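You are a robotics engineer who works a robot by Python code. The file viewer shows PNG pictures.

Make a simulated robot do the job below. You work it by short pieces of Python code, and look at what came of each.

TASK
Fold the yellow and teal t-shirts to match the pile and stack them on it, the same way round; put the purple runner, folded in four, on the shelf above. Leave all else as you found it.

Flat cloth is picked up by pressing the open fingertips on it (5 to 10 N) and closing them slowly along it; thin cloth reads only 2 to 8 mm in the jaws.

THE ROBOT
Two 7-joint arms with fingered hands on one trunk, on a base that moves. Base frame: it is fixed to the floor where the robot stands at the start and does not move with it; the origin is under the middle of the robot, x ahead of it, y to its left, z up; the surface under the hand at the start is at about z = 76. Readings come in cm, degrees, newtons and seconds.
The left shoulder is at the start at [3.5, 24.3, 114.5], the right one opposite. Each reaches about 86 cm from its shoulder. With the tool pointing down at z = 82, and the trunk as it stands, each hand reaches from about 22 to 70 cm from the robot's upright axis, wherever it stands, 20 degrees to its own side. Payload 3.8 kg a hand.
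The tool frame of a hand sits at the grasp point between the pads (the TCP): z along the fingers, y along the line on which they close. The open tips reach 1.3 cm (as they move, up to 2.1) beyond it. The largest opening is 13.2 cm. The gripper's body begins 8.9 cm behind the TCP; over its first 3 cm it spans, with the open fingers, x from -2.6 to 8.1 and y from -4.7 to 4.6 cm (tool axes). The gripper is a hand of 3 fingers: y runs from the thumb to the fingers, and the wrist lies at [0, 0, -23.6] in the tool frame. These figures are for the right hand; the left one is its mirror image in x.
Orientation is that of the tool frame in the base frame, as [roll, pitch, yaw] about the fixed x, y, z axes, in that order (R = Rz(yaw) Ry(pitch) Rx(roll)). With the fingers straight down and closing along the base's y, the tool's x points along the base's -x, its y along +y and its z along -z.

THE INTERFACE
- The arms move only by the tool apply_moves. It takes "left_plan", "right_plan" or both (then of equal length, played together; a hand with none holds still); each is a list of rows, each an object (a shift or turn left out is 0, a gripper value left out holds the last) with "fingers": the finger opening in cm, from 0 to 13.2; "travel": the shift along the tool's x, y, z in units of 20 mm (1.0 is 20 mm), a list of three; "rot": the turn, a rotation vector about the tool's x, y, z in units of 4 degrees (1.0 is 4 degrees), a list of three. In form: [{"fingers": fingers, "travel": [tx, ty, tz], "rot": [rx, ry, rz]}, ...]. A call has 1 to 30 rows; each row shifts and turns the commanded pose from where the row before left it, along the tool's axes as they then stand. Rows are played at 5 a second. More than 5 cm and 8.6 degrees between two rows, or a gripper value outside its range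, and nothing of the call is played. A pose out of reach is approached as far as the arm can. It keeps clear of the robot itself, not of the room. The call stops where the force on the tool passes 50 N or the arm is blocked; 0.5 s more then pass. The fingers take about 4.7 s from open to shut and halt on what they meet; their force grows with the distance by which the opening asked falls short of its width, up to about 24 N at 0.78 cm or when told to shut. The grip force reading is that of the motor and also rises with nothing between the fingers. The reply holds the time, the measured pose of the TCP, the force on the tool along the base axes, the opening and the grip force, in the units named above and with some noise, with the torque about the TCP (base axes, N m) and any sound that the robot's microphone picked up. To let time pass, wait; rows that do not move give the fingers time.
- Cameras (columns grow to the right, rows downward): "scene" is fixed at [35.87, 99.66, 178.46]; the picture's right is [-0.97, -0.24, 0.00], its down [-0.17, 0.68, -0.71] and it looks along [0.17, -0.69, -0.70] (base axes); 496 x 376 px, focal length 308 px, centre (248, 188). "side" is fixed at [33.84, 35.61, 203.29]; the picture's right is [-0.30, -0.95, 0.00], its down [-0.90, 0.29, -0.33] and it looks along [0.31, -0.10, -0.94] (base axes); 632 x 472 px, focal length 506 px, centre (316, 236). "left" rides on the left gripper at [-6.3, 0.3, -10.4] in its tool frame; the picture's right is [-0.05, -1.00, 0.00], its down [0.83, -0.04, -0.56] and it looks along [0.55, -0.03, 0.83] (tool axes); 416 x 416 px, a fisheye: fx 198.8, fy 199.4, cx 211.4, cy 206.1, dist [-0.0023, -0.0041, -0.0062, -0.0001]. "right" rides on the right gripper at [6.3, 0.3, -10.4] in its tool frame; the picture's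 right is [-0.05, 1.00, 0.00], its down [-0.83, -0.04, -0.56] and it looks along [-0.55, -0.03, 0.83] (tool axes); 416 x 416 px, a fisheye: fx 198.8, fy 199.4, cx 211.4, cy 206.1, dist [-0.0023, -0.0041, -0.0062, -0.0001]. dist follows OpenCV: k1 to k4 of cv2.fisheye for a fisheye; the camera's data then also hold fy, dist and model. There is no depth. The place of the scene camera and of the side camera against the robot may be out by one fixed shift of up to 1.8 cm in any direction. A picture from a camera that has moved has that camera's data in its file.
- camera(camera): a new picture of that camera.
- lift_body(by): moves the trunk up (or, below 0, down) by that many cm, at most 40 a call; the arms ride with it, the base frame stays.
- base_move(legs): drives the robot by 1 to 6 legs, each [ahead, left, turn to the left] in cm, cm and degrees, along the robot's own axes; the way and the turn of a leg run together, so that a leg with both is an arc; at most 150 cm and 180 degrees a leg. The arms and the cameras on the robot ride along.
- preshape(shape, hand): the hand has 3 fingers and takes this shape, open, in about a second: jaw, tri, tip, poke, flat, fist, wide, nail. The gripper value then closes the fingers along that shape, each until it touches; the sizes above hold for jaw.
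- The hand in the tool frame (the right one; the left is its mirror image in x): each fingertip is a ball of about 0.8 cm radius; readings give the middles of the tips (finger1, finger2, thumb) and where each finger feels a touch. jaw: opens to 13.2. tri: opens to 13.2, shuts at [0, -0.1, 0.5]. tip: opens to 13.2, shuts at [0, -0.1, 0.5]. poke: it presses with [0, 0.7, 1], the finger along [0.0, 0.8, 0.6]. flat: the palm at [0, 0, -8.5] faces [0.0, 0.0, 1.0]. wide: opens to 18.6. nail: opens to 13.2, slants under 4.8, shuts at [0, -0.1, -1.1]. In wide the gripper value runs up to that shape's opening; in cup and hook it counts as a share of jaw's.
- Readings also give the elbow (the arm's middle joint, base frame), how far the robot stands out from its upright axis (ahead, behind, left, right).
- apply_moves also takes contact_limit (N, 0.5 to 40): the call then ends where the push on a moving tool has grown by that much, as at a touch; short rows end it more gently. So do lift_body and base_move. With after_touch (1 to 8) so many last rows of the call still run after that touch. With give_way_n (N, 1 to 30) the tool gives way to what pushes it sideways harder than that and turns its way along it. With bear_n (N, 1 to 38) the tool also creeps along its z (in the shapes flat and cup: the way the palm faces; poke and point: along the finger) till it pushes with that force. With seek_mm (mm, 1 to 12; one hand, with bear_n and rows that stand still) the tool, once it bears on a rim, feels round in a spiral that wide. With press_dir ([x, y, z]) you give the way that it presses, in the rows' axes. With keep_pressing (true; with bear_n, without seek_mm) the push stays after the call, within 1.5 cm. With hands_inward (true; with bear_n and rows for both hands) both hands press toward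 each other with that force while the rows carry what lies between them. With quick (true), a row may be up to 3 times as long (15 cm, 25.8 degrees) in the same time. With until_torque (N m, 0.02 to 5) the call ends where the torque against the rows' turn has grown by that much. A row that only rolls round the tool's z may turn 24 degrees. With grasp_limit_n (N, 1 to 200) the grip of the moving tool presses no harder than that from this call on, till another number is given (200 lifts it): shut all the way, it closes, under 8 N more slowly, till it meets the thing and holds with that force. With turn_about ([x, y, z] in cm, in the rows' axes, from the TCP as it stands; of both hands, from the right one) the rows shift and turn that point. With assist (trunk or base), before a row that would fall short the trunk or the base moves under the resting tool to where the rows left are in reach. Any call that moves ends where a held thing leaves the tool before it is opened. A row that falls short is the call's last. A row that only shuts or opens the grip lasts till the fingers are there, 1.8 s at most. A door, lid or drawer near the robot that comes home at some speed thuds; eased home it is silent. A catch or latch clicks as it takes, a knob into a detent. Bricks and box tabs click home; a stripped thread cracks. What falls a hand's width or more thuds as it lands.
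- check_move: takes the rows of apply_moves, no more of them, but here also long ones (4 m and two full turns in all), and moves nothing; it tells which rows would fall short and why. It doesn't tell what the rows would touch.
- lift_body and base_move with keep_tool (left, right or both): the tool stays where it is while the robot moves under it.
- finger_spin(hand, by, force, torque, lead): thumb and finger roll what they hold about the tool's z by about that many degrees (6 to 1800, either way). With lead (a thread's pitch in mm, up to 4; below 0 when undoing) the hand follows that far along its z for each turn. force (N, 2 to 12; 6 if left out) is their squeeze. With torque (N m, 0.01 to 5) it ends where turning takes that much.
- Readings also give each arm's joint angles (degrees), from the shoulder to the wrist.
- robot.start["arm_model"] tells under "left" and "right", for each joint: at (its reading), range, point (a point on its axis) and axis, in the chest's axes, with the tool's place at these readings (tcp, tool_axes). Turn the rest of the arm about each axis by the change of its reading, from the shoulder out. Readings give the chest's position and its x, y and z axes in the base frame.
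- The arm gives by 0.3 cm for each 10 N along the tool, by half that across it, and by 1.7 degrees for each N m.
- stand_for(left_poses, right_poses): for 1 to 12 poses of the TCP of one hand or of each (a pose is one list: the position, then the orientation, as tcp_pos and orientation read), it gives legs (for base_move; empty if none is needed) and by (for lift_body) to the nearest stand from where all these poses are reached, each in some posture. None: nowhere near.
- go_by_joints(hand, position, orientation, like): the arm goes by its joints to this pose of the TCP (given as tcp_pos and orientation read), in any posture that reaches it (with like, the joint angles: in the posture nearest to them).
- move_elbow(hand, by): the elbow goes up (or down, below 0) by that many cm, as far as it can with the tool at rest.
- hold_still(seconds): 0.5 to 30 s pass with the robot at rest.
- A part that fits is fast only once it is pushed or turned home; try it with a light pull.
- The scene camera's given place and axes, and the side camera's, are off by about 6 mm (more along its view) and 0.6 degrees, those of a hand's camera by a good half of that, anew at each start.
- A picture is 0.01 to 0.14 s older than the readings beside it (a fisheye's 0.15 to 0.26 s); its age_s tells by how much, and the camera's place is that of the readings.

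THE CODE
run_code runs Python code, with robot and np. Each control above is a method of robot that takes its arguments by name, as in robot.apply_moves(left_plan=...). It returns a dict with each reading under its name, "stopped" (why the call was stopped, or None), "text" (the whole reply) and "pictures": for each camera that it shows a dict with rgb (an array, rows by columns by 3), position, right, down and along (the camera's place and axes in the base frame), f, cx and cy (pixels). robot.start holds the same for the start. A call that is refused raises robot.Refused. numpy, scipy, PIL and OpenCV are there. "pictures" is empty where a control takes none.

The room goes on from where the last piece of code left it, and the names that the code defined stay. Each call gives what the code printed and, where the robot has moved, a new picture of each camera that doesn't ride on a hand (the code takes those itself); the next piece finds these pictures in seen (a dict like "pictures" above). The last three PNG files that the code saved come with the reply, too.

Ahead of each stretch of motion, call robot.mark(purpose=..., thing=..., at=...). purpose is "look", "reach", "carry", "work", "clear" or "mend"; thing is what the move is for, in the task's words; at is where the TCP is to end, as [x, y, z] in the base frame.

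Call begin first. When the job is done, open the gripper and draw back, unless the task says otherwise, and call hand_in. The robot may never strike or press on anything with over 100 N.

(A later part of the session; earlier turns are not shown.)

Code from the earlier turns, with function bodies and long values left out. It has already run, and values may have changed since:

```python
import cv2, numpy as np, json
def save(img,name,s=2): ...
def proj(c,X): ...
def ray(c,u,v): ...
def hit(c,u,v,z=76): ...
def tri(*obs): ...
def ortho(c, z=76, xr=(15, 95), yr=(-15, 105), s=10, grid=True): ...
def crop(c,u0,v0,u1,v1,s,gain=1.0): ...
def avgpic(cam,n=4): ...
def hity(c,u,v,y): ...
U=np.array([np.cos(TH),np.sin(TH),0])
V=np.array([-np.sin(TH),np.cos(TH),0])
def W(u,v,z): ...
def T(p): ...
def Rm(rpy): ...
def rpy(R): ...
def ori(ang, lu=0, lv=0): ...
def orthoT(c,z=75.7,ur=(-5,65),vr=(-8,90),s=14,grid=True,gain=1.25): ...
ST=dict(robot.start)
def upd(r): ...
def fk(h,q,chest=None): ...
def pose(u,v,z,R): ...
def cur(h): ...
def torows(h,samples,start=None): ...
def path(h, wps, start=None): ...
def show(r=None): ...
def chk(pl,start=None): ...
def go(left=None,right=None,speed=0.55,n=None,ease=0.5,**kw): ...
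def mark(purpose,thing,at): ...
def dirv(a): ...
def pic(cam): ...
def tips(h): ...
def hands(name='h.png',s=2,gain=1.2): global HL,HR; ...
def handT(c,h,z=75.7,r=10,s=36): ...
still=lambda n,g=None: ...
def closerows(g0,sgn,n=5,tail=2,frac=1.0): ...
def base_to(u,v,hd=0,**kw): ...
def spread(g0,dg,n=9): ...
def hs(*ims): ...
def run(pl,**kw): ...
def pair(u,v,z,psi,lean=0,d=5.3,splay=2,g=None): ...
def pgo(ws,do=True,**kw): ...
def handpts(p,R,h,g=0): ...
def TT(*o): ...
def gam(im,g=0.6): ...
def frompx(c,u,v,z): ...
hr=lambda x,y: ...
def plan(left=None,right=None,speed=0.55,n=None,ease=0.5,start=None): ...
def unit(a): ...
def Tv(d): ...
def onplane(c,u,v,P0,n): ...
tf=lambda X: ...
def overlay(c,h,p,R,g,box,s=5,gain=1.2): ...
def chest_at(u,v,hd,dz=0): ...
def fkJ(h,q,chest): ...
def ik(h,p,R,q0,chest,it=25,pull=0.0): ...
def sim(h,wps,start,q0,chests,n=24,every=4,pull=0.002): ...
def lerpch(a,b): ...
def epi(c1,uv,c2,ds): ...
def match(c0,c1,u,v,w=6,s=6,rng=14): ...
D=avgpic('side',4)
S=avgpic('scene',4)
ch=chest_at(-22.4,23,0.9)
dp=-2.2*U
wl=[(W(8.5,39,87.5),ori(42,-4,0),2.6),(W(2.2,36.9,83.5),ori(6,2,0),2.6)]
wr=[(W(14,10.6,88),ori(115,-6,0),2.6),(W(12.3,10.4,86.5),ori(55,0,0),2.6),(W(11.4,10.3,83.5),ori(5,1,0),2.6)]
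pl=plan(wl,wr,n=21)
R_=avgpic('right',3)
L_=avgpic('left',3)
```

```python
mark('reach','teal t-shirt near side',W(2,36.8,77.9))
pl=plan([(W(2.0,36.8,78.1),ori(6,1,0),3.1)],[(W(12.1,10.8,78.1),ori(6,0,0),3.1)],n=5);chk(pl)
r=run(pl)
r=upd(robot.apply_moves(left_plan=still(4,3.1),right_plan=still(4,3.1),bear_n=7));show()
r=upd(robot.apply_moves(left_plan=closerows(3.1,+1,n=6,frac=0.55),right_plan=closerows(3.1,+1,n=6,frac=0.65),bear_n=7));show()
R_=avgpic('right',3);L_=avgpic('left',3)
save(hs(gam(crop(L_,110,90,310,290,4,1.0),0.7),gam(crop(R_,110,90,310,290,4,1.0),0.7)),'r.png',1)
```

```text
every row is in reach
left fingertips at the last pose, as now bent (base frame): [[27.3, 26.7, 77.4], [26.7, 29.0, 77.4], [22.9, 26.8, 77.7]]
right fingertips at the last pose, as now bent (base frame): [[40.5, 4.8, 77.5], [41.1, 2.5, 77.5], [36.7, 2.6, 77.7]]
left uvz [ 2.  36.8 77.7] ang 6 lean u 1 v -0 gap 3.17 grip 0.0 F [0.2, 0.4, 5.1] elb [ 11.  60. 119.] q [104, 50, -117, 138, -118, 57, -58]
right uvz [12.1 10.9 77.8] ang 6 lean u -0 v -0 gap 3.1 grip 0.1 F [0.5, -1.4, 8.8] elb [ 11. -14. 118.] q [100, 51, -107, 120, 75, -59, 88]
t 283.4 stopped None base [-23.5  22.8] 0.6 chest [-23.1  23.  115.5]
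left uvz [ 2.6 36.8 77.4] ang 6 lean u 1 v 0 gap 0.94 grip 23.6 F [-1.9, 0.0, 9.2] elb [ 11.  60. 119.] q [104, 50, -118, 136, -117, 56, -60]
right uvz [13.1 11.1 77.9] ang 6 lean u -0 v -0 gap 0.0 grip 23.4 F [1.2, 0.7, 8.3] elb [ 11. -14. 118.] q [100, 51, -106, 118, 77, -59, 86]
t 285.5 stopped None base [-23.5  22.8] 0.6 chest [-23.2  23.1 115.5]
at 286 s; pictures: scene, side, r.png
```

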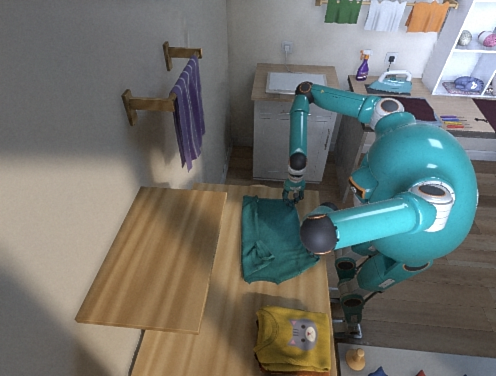

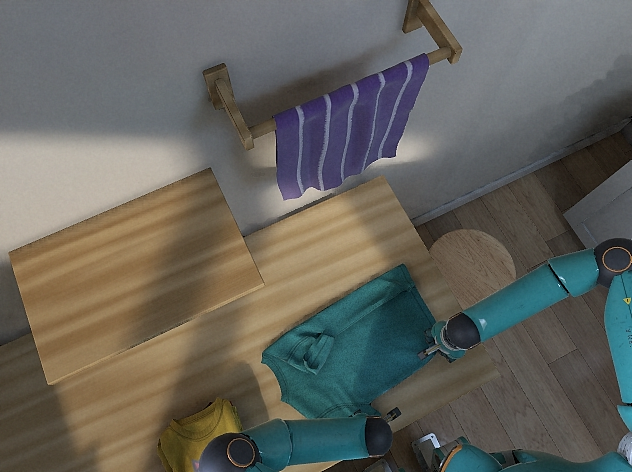

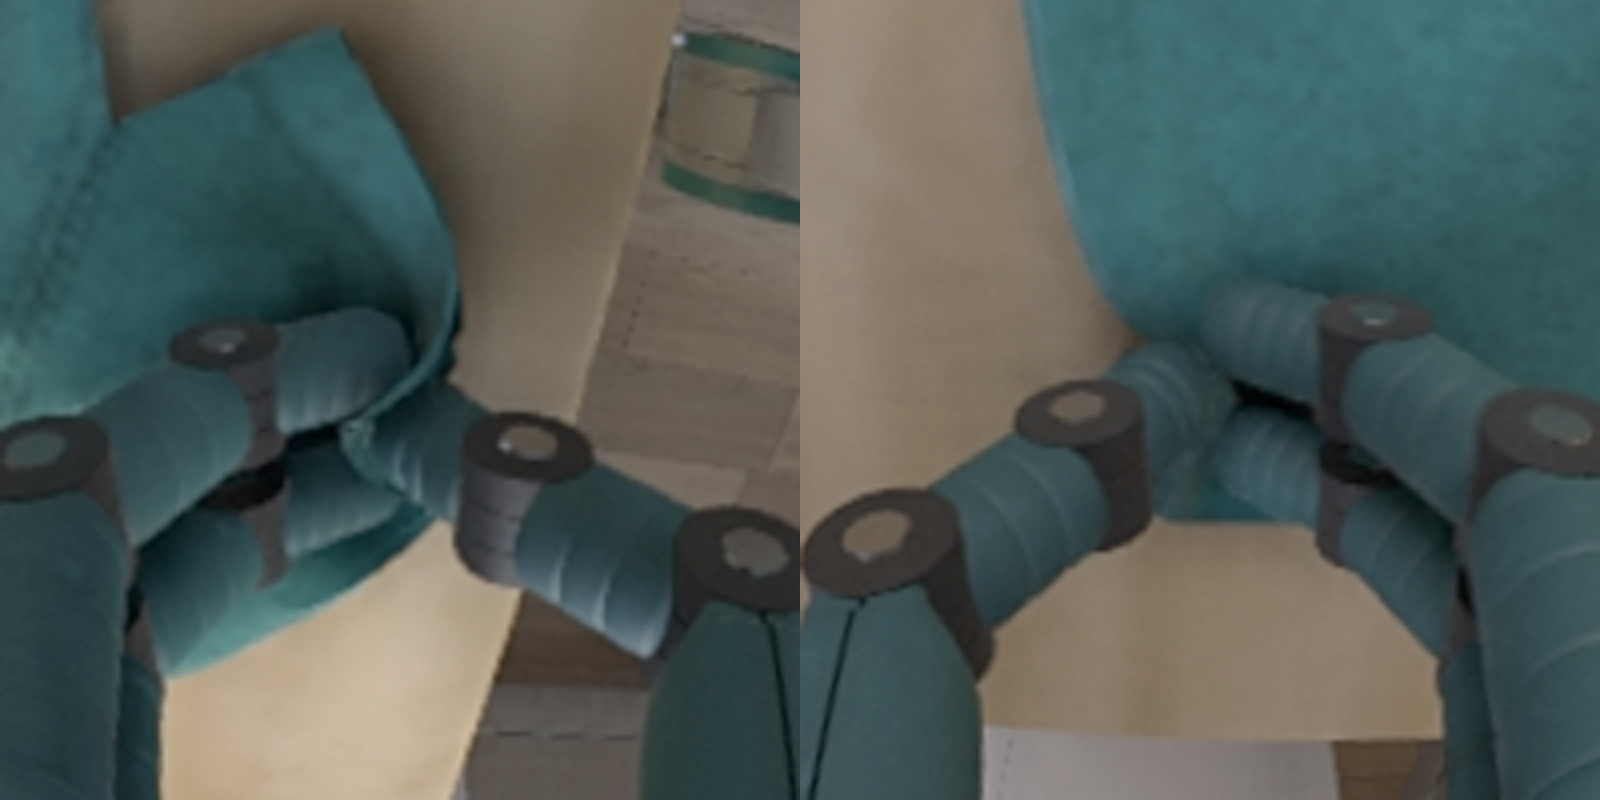

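```python
mark('work','teal t-shirt near side',W(26.5,38.6,81))
wl=[(W(4.2,37.0,83),ori(6,5,0),0),(W(9.5,37.5,87.8),ori(6,11,0),0),(W(17,38.1,88.3),ori(6,17,0),0),(W(22.5,38.5,85),ori(6,21,0),0),(W(25.3,38.7,82),ori(6,22,0),0)]
wr=[(W(13.8,11.1,80.3),ori(6,5,0),0),(W(16,11.3,82.0),ori(6,12,0),0),(W(19,11.5,82.0),ori(6,21,0),0),(W(21.5,11.7,80.8),ori(6,28,0),0),(W(23,11.8,79.5),ori(6,32,0),0)]
pl=plan(wl,wr,n=16);chk(pl)
r=run(pl);show()
D=avgpic('side',4);S=avgpic('scene',4);R_=avgpic('right',3);L_=avgpic('left',3)
save(hs(orthoT(S,77,(-3,50),(0,58),14,gain=1.4),orthoT(D,77,(-3,50),(0,58),14,gain=1.4)),'o.png',1)
save(hs(orthoT(L_,77.3,(5,40),(0,58),14,gain=1.4),orthoT(R_,77.3,(5,40),(0,58),14,gain=1.4)),'h.png',1)
```

```text
every row is in reach
left fingertips at the last pose, as now bent (base frame): [[48.8, 31.7, 81.3], [48.2, 34.0, 81.3], [47.6, 32.6, 82.1]]
right fingertips at the last pose, as now bent (base frame): [[49.2, 6.7, 78.4], [49.9, 4.4, 78.2], [48.7, 5.3, 78.9]]
left uvz [25.4 38.7 81.9] ang 7 lean u 22 v -0 gap 0.58 grip 23.8 F [0.4, -0.6, 0.3] elb [ 13.  55. 117.] q [102, 41, -106, 67, -58, 79, -136]
right uvz [22.8 11.6 79. ] ang 7 lean u 32 v -0 gap 0.0 grip 24.0 F [-1.1, -0.2, 0.3] elb [ 13.  -4. 111.] q [94, 31, -97, 54, 121, -90, 31]
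t 289.6 stopped None base [-23.5  22.8] 0.6 chest [-23.   23.  115.4]
at 290 s; pictures: scene, side, o.png, h.png
```

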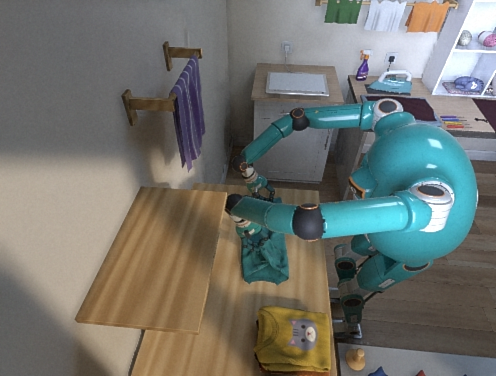

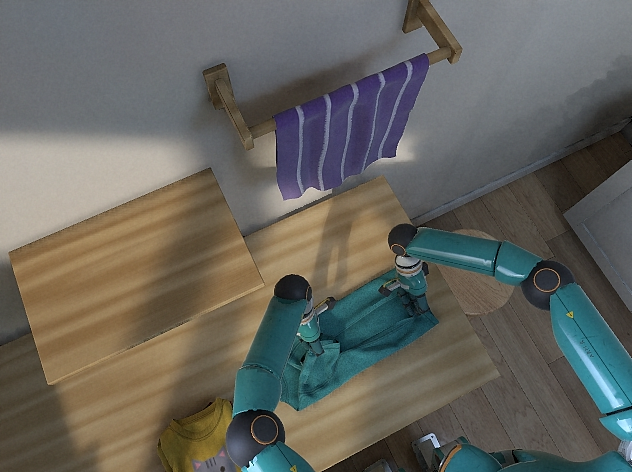

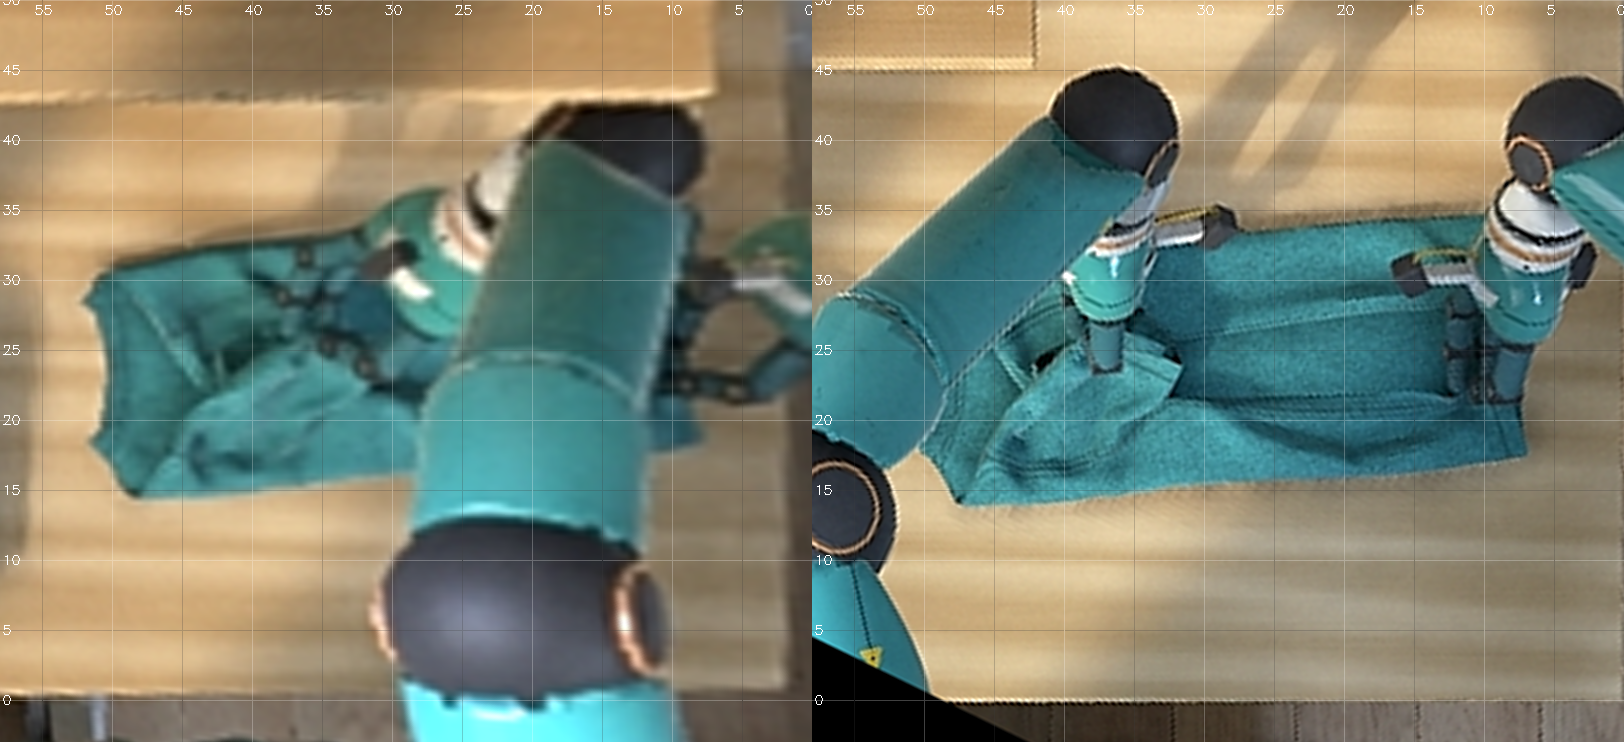

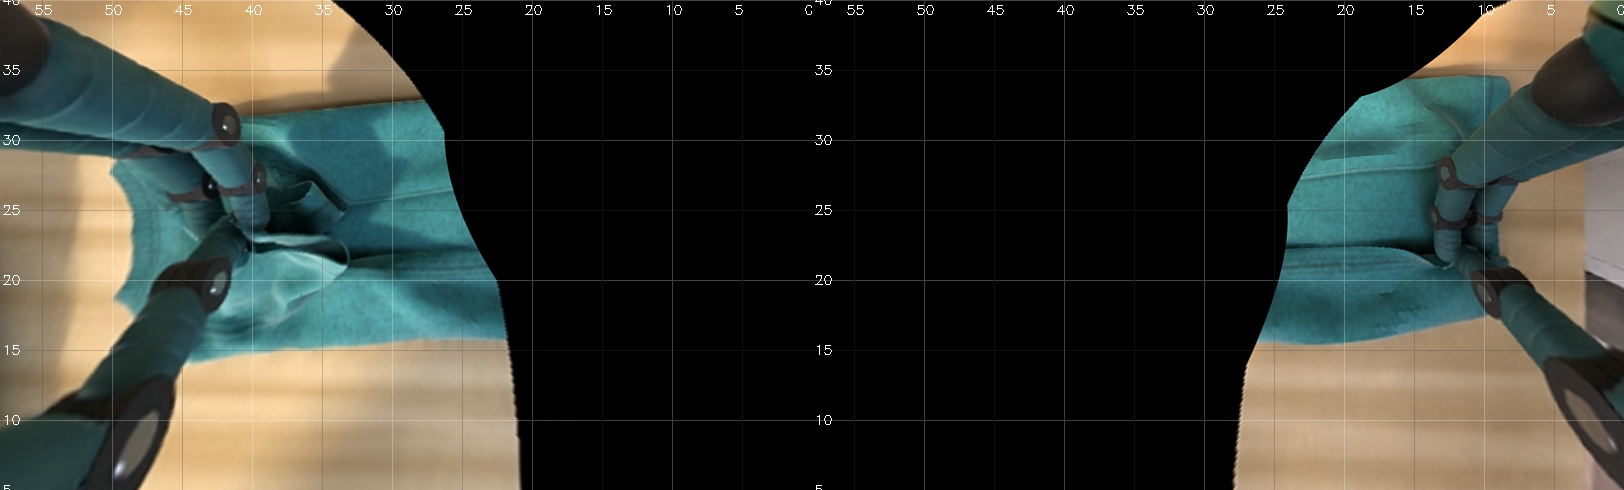

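```python
pl=plan([(W(27.3,39.0,80.4),ori(6,22,0),0)],[(W(24.3,11.8,79.0),ori(6,32,0),0)],n=3);chk(pl)
r=run(pl)
mark('clear','teal t-shirt near side',W(29,12,85))
pl=plan([(W(28.0,39.0,80.6),ori(6,21,0),2.4)],[(W(25.0,11.8,79.2),ori(6,31,0),2.2)],n=5,ease=0);chk(pl)
r=run(pl)
pl=plan([(W(29.8,38.8,81.5),ori(6,17,0),2.6),(W(31,37,84.5),ori(10,10,0),2.8),(W(31.5,33,88),ori(20,3,0),3)],[(W(27.3,11.9,79.8),ori(6,25,0),2.4),(W(28.3,11.8,82),ori(10,16,0),2.6),(W(27,11.5,86),ori(20,8,0),3)],n=8);chk(pl)
r=run(pl)
show()
D=avgpic('side',4);S=avgpic('scene',4);R_=avgpic('right',3);L_=avgpic('left',3)
save(hs(orthoT(S,77,(-3,50),(0,58),14,gain=1.4),orthoT(D,77,(-3,50),(0,58),14,gain=1.4)),'o.png',1)
save(hs(orthoT(L_,77.3,(5,40),(0,58),14,gain=1.4),orthoT(R_,77.3,(5,40),(0,58),14,gain=1.4)),'h.png',1)
```

```text
every row is in reach
left fingertips at the last pose, as now bent (base frame): [[50.6, 32.2, 79.8], [50.0, 34.5, 79.8], [49.4, 33.1, 80.5]]
right fingertips at the last pose, as now bent (base frame): [[50.6, 7.1, 78.4], [51.3, 4.8, 78.2], [50.1, 5.7, 78.9]]
every row is in reach
left fingertips at the last pose, as now bent (base frame): [[51.2, 32.3, 80.0], [50.6, 34.6, 80.0], [50.1, 33.2, 80.7]]
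right fingertips at the last pose, as now bent (base frame): [[51.3, 7.1, 78.5], [52.0, 4.8, 78.4], [50.8, 5.7, 79.1]]
every row is in reach
left fingertips at the last pose, as now bent (base frame): [[57.1, 27.7, 87.4], [55.9, 29.8, 87.4], [52.9, 26.8, 87.7]]
right fingertips at the last pose, as now bent (base frame): [[54.5, 7.8, 85.4], [55.6, 5.7, 85.2], [51.7, 4.9, 85.9]]
left uvz [31.5 33.  88. ] ang 20 lean u 3 v -0 gap 2.81 grip 0.1 F [0.1, -0.4, 0.3] elb [ 13.  52. 123.] q [114, 39, -108, 73, -64, 68, -111]
right uvz [27.  11.4 86.1] ang 21 lean u 8 v -0 gap 3.06 grip 0.0 F [-1.0, 0.0, 0.5] elb [ 12. -10. 119.] q [105, 46, -97, 82, 107, -74, 34]
t 297.7 stopped None base [-23.5  22.8] 0.6 chest [-23.   23.  115.4]
at 298 s; pictures: scene, side, o.png, h.png
```

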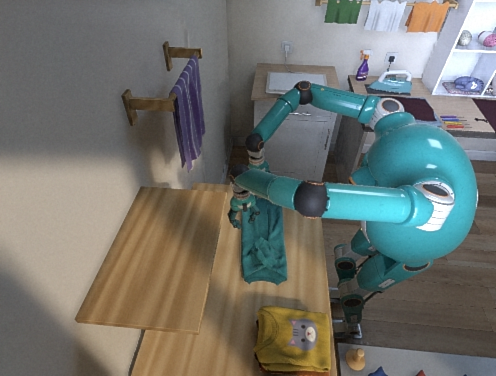

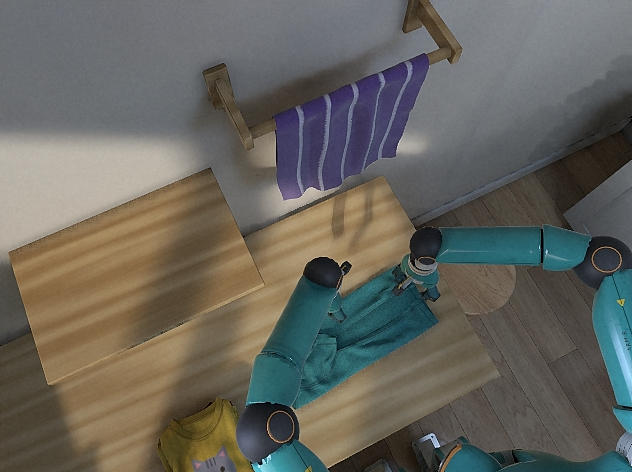

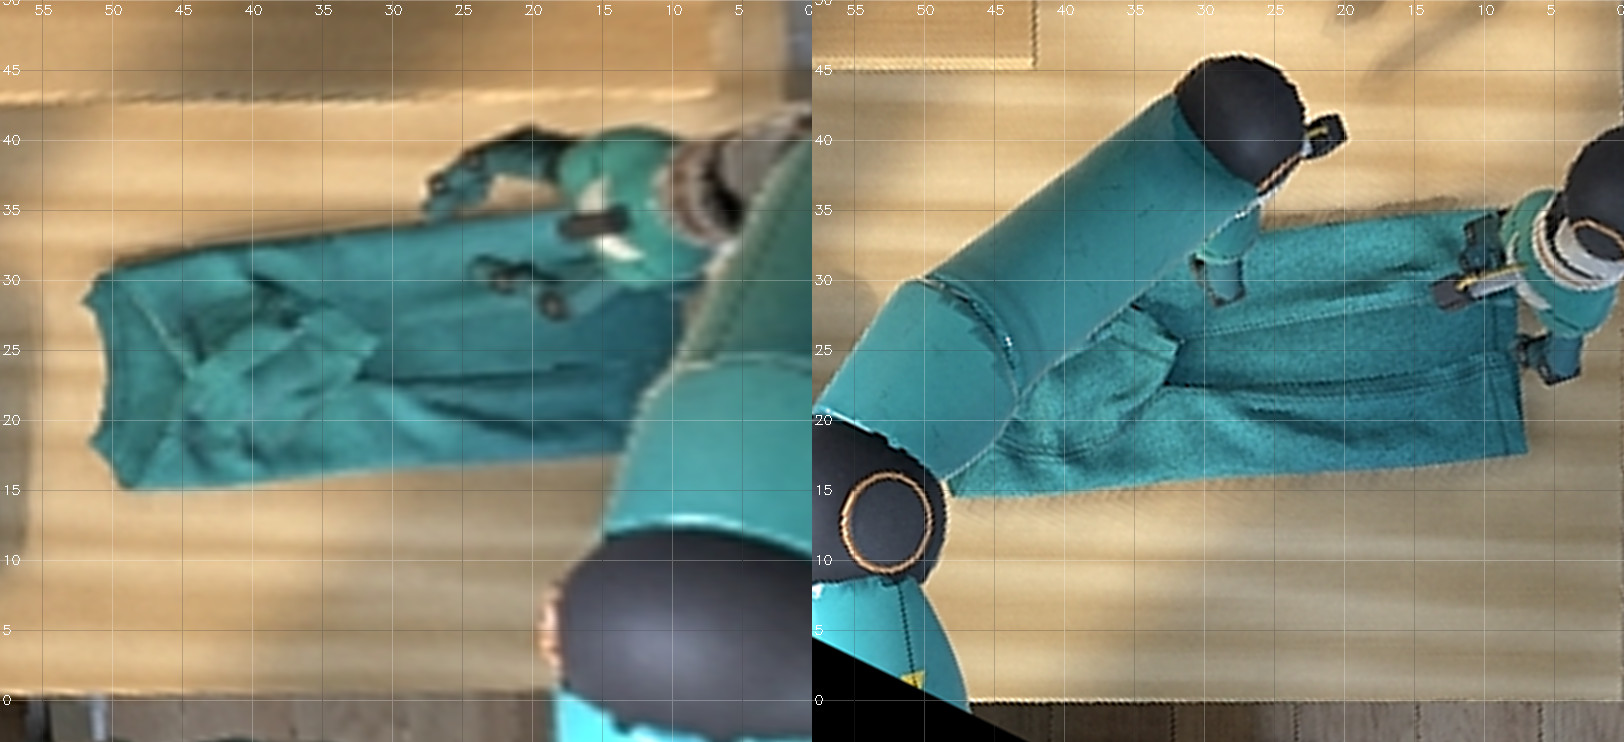

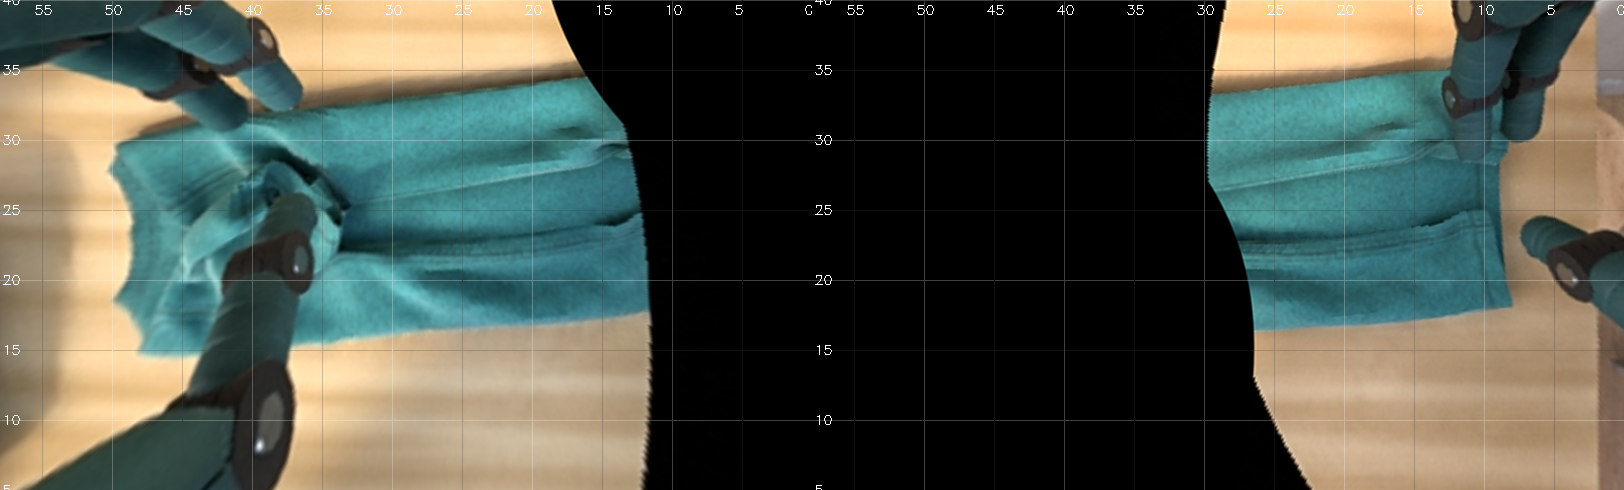

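```python
def pair2(u,v,z,psi,lean=0,lu=0,d=5.3,splay=2,g=None):
    e=dirv(psi);f=dirv(psi+90);c=W(u,v,z);out=[]
    for sg in(1,-1):
        lv=lean*f+(sg*splay+lu)*e
        out.append((c+sg*d*e,ori(psi+90,lv@U,lv@V),g))
    return out
P=pair2(26.4,9.0,83,4.5,0,-9,g=4.2)
mark('reach','teal t-shirt hem',P[0][0])
r=base_to(-20,21.8,0)
wl=[(W(34,21,89),ori(58,-5,0),3.6),P[0]]
wr=[(W(24,9,87),ori(58,-4,0),3.6),P[1]]
pl=plan(wl,wr,n=13);chk(pl)
ch=chest_at(-20,21.8,0)
Q=pair2(26.4,9.0,78,4.5,0,-9,g=4.2)
for i,h in enumerate(('left','right')):
    sim(h,[(wl,wr)[i][0],P[i],Q[i]],cur(h),np.array(ST[h+'_joint angles'],float),ch,n=16,every=4)
```

```text
leg [ 3.5 -1.  -0.6] None
every row is in reach
left fingertips at the last pose, as now bent (base frame): [[59.1, 7.1, 82.6], [56.8, 6.5, 82.2], [59.0, 2.2, 82.6]]
right fingertips at the last pose, as now bent (base frame): [[46.6, 4.1, 82.3], [48.9, 4.7, 82.7], [48.7, -0.2, 82.6]]
  l 3 [35. 26. 89.] [118, 35, -109, 77, -66, 63, -83] err 0.0 0 elb [ 17.  48. 124.] wr [ 34.  26. 113.]
  l 7 [34. 20. 89.] [121, 27, -110, 75, -67, 61, -54] err 0.0 0 elb [ 17.  43. 125.] wr [ 32.  20. 112.]
  l 11 [32. 12. 86.] [120, 12, -111, 63, -66, 61, -30] err 0.0 0 elb [ 16.  35. 122.] wr [ 30.  12. 110.]
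  l 15 [32.  9. 78.] [112, 2, -114, 52, -68, 57, -18] err 0.0 0 elb [ 15.  32. 115.] wr [ 29.   9. 101.]
  r 3 [26.  9. 87.] [107, 53, -97, 102, 97, -70, 29] err 0.0 0 elb [ 15. -15. 121.] wr [ 27.  10. 111.]
  r 7 [24.  9. 87.] [107, 58, -98, 115, 87, -67, 19] err 0.0 0 elb [ 13. -17. 122.] wr [ 22.   9. 111.]
  r 11 [22.  9. 85.] [106, 59, -100, 123, 77, -65, 8] err 0.0 0 elb [ 13. -18. 121.] wr [ 18.   9. 109.]
  r 15 [21.  9. 78.] [98, 54, -104, 120, 63, -60, 2] err 0.0 0 elb [ 14. -17. 117.] wr [ 17.   8. 101.]
at 299 s; pictures: scene, side
```

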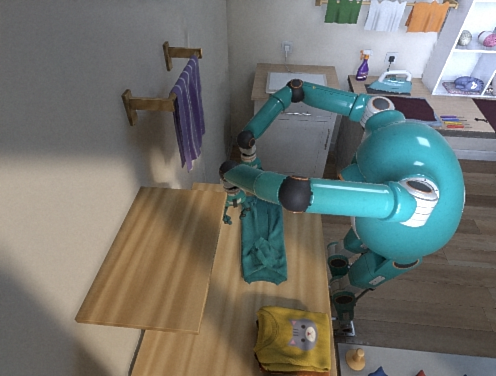

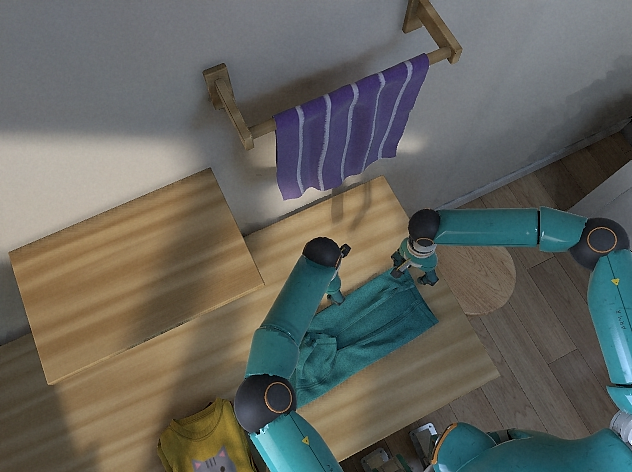

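```python
r=run(pl);show()
R_=avgpic('right',3);L_=avgpic('left',3)
save(hs(handT(L_,'left',76.9,8,50),handT(R_,'right',76.9,8,50)),'o.png',1)
```

```text
left uvz [31.8  9.4 83. ] ang 94 lean u -7 v -1 gap 3.96 grip 0.1 F [0.0, -0.6, 0.1] elb [ 14.  32. 119.] q [118, 4, -116, 54, -61, 58, -20]
right uvz [21.2  8.6 83. ] ang 94 lean u -11 v -1 gap 4.18 grip 0.1 F [-1.2, 0.1, 0.3] elb [ 13. -18. 121.] q [105, 57, -104, 123, 70, -61, -1]
t 302.2 stopped None base [-20.4  22.3] -0.3 chest [-19.5  22.1 115.4]
at 302 s; pictures: scene, side, o.png
```

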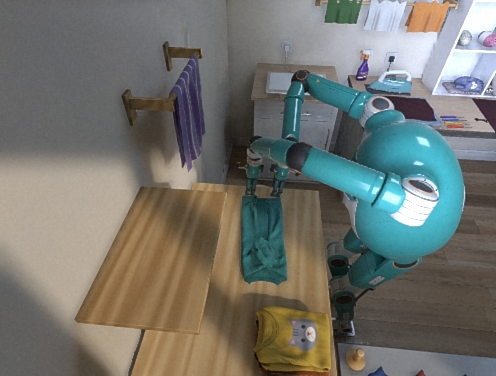

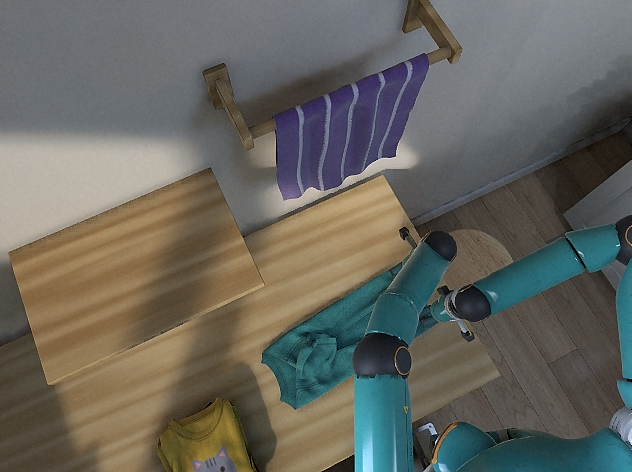

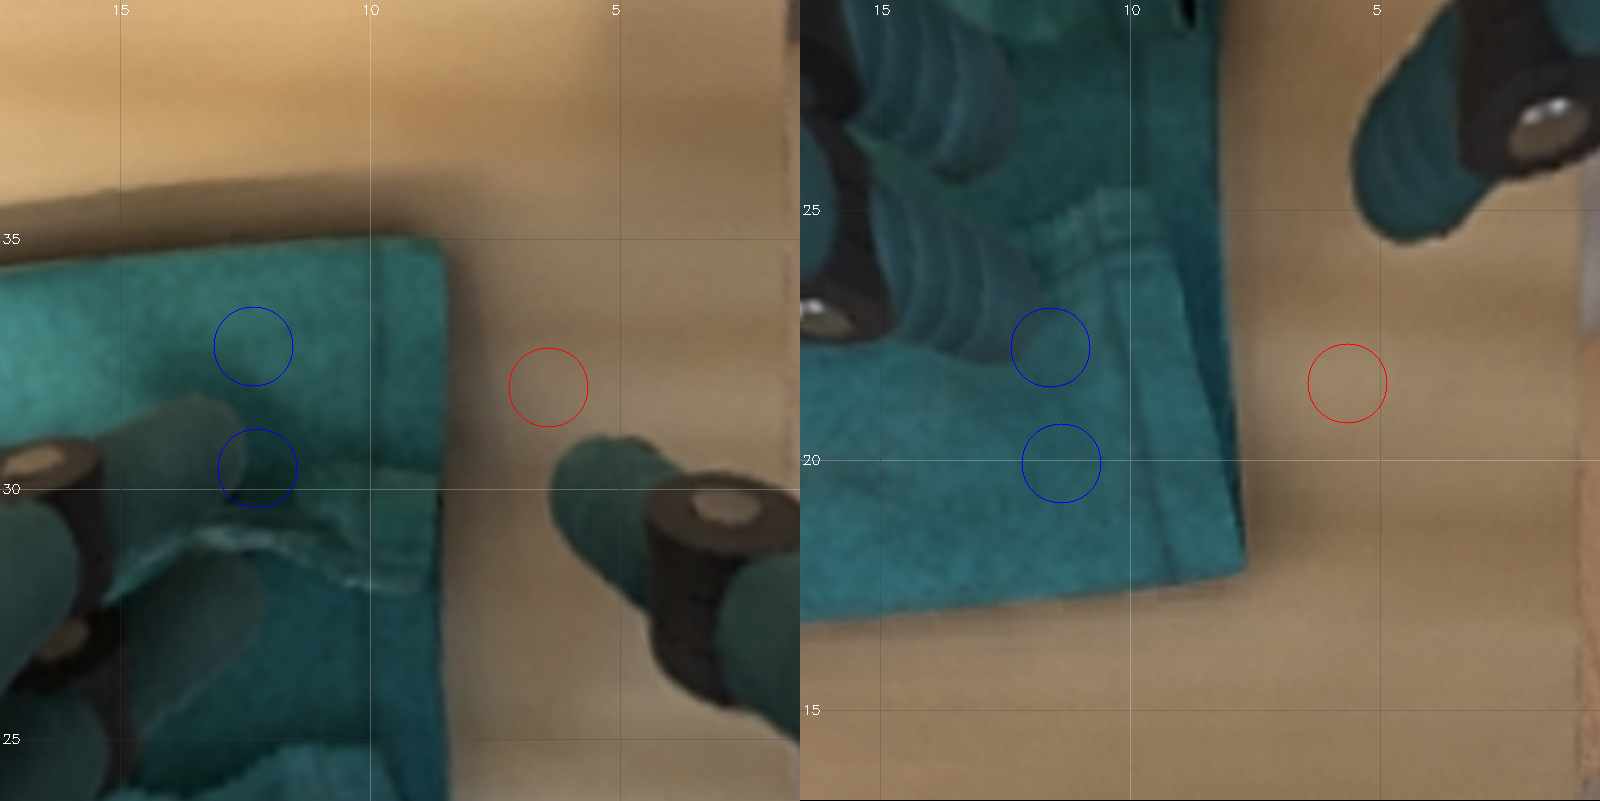

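```python
mark('reach','teal t-shirt hem',W(31.8,9.3,78))
pl=plan([(W(31.8,9.3,78.2),ori(93,-6,-2),4.0)],[(W(21.0,8.7,78.2),ori(94,-9,-2),4.0)],n=5);chk(pl)
r=run(pl)
r=upd(robot.apply_moves(left_plan=still(4,4.0),right_plan=still(4,4.0),bear_n=7));show()
r=upd(robot.apply_moves(left_plan=closerows(4.0,+1,n=7,frac=0.7),right_plan=closerows(4.0,+1,n=7,frac=0.7),bear_n=7));show()
R_=avgpic('right',3);L_=avgpic('left',3)
save(hs(gam(crop(L_,110,90,310,290,4,1.0),0.7),gam(crop(R_,110,90,310,290,4,1.0),0.7)),'r.png',1)
```

```text
every row is in reach
left fingertips at the last pose, as now bent (base frame): [[59.1, 7.5, 77.9], [56.8, 7.1, 77.5], [59.1, 1.5, 77.6]]
right fingertips at the last pose, as now bent (base frame): [[46.2, 4.8, 77.6], [48.5, 5.3, 77.9], [48.6, -0.7, 77.7]]
left uvz [31.8  9.3 77.6] ang 94 lean u -6 v -2 gap 4.0 grip 0.0 F [-0.4, -0.2, 4.8] elb [ 14.  30. 114.] q [111, -2, -117, 44, -62, 59, -24]
right uvz [21.   8.7 77.9] ang 94 lean u -9 v -3 gap 4.03 grip 0.1 F [-0.8, 0.0, 6.9] elb [ 13. -17. 117.] q [98, 55, -106, 118, 67, -56, -2]
t 305.0 stopped None base [-20.4  22.3] -0.3 chest [-19.5  22.1 115.4]
left uvz [31.8 10.7 77.7] ang 94 lean u -6 v -2 gap 0.0 grip 24.6 F [-0.8, 1.1, 6.7] elb [ 14.  31. 115.] q [112, 1, -118, 49, -63, 57, -22]
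right uvz [21.  10.2 78.1] ang 94 lean u -9 v -3 gap 0.0 grip 23.3 F [-1.2, 1.8, 8.5] elb [ 14. -16. 117.] q [99, 52, -105, 117, 67, -57, -1]
t 307.3 stopped None base [-20.4  22.3] -0.3 chest [-19.6  22.1 115.4]
at 308 s; pictures: scene, side, r.png
```

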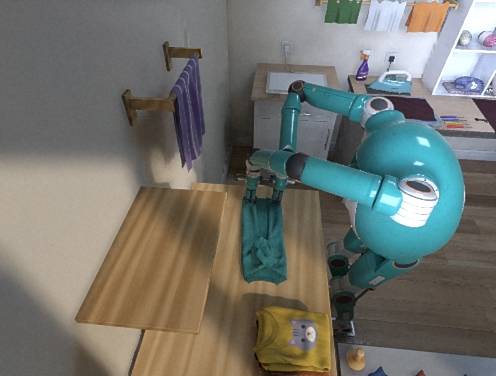

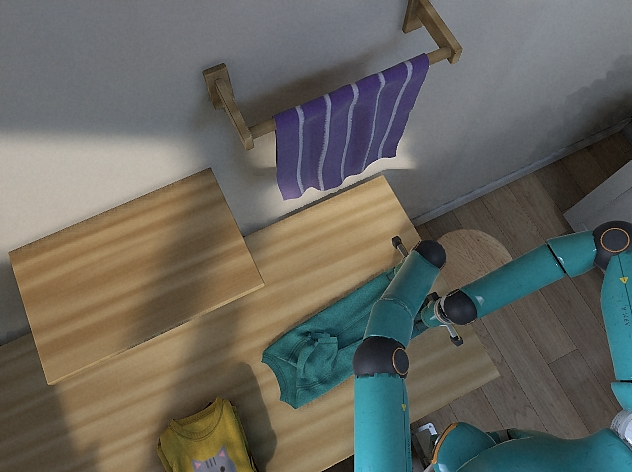

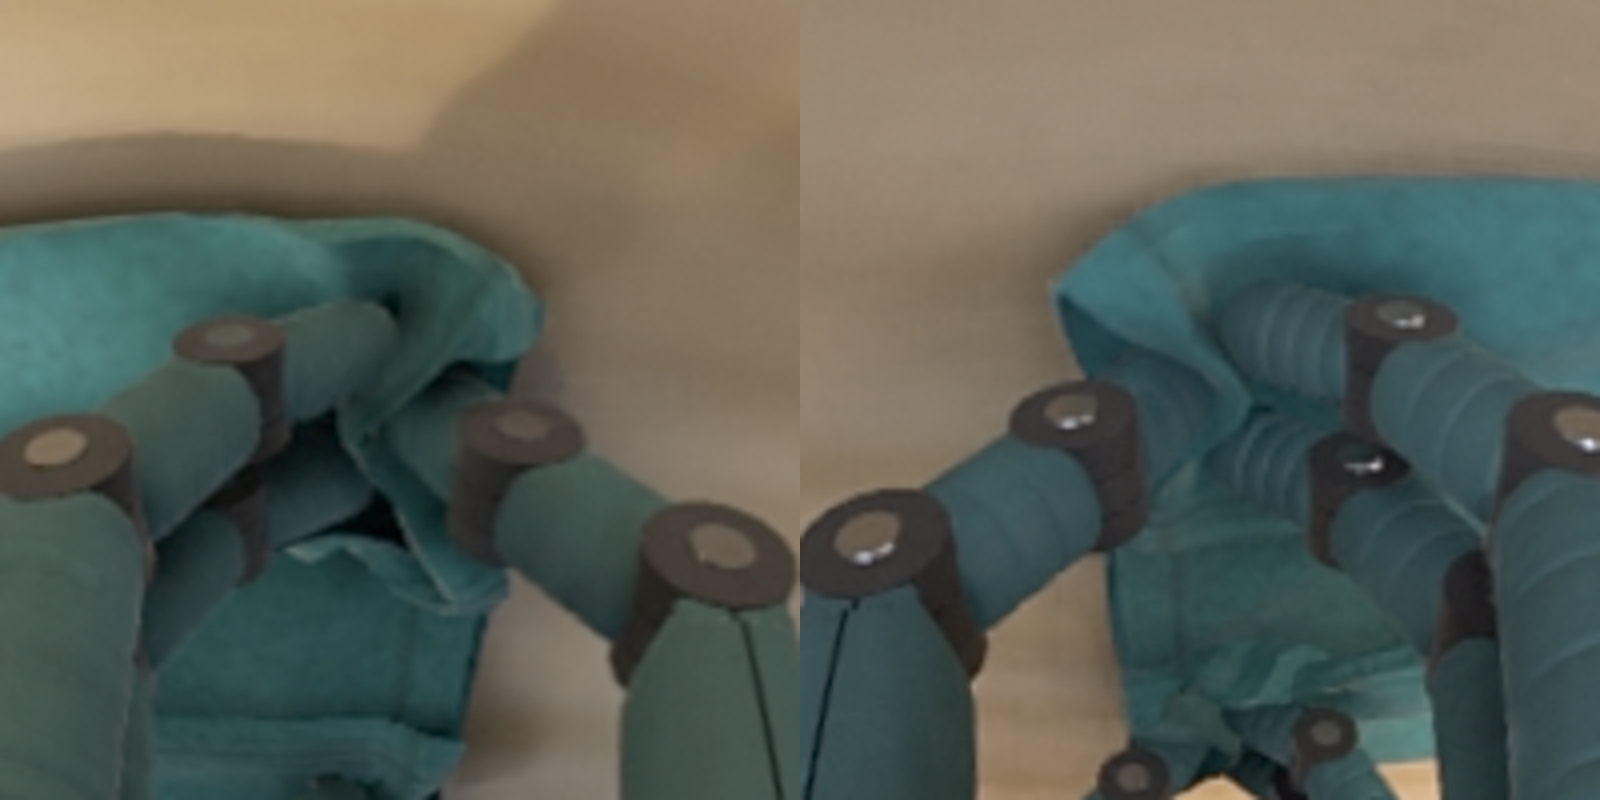

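```python
mark('work','teal t-shirt hem',W(31.6,12,82))
r=go([(W(31.7,11.8,82),ori(93,-6,2),0)],[(W(20.8,11.2,82.2),ori(94,-9,2),0)],n=4);show()
R_=avgpic('right',4);L_=avgpic('left',4);S=avgpic('scene',4)
save(hs(gam(crop(L_,130,100,330,340,4,1.0),0.65),gam(crop(R_,110,100,310,340,4,1.0),0.65)),'r.png',1)
save(gam(crop(S,225,165,305,245,10,1.0),0.7),'s.png',1)
```

```text
left uvz [31.7 11.8 81.6] ang 93 lean u -6 v 2 gap 0.0 grip 23.7 F [0.0, -0.3, 0.3] elb [ 16.  35. 120.] q [117, 10, -116, 62, -63, 53, -20]
right uvz [20.8 11.  81.8] ang 94 lean u -9 v 3 gap 0.0 grip 24.3 F [-0.7, 0.2, 0.3] elb [ 15. -14. 119.] q [104, 50, -103, 119, 73, -65, 2]
t 309.7 stopped None base [-20.4  22.3] -0.3 chest [-19.5  22.  115.4]
at 310 s; pictures: scene, side, r.png, s.png
```

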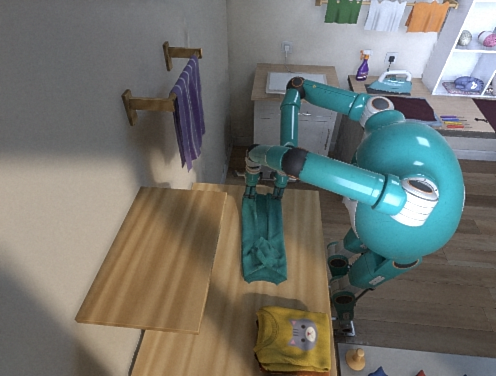

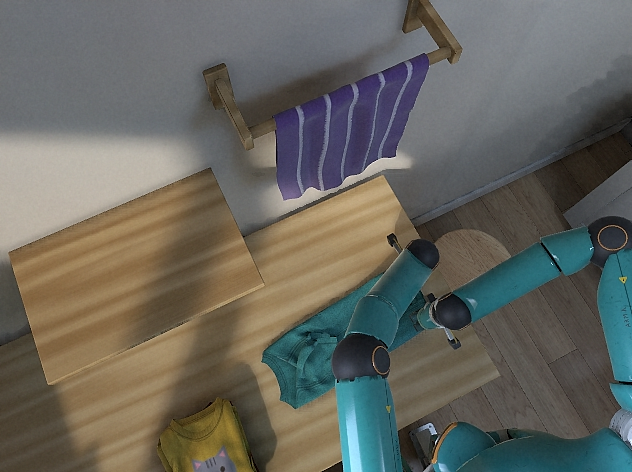

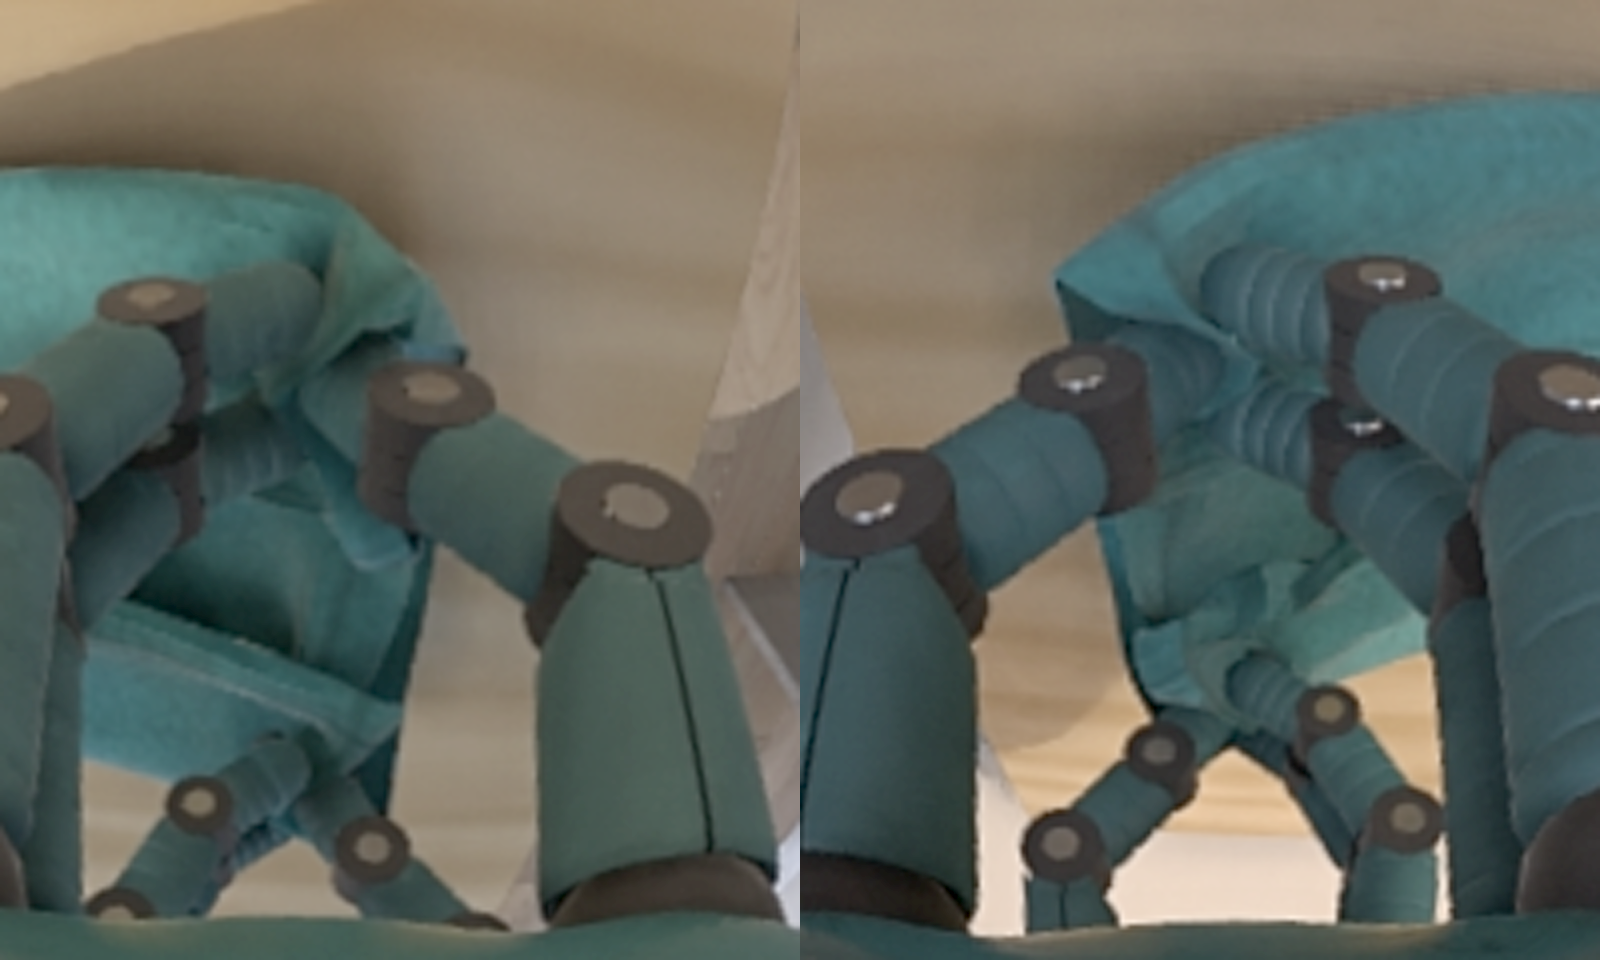

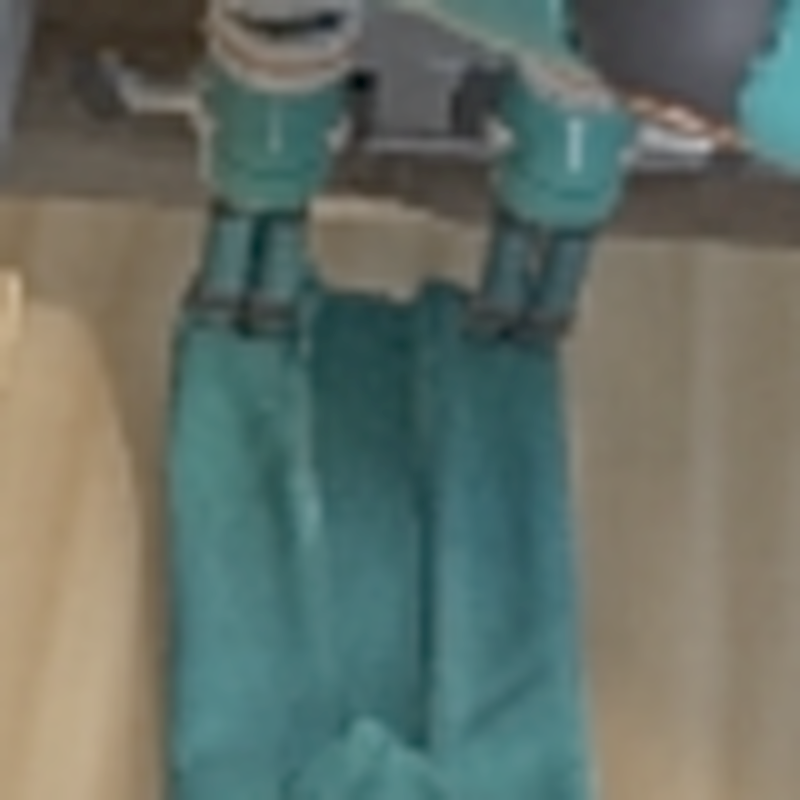

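```python
cu=lambda v:26.35-0.085*(v-8.4)
mark('work','teal t-shirt hem',W(cu(46)+5.4,46,81.5))
PP=lambda v,z,l,g=0:pair2(cu(v),v,z,4.5,l,-8,d=5.45,g=g)
ws=[PP(15.5,87.3,7),PP(22,90.5,13)]
pgo(ws,do=False,n=7);r=pgo(ws,n=7)
r=base_to(-21.5,35.3,-0.3);show()
ws=[PP(39.5,88.5,23),PP(43,85.3,27),PP(45,82.8,29)]
pgo(ws,do=False,n=8)
D=avgpic('side',3);S=avgpic('scene',3)
save(hs(crop(D,200,220,440,460,3,1.2),crop(S,190,150,350,310,4.5,1.1)),'d.png',1)
```

```text
every row is in reach
left fingertips at the last pose, as now bent (base frame): [[56.5, 18.1, 89.9], [54.1, 17.6, 89.9], [55.5, 16.6, 90.3]]
right fingertips at the last pose, as now bent (base frame): [[43.6, 15.1, 89.7], [46.0, 15.6, 90.0], [45.0, 14.2, 90.2]]
leg [-1.2 13.   0. ] None
left uvz [29.3 35.5 90.5] ang 94 lean u -7 v 12 gap 0.0 grip 23.8 F [0.2, -0.2, 0.7] elb [ 14.  62. 129.] q [126, 39, -117, 94, -65, 42, -19]
right uvz [18.6 34.6 90.5] ang 93 lean u -11 v 12 gap 0.0 grip 24.3 F [-0.9, 0.2, 0.1] elb [ 15.  12. 124.] q [117, 30, -95, 108, 89, -81, 7]
t 313.9 stopped None base [-21.5  35.3] -0.1 chest [-20.6  35.  115.4]
every row is in reach
left fingertips at the last pose, as now bent (base frame): [[51.3, 40.4, 82.1], [49.0, 39.9, 82.0], [50.3, 39.1, 82.8]]
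right fingertips at the last pose, as now bent (base frame): [[38.4, 37.4, 81.9], [40.7, 37.8, 82.2], [39.7, 36.6, 82.8]]
at 314 s; pictures: scene, side, d.png
```

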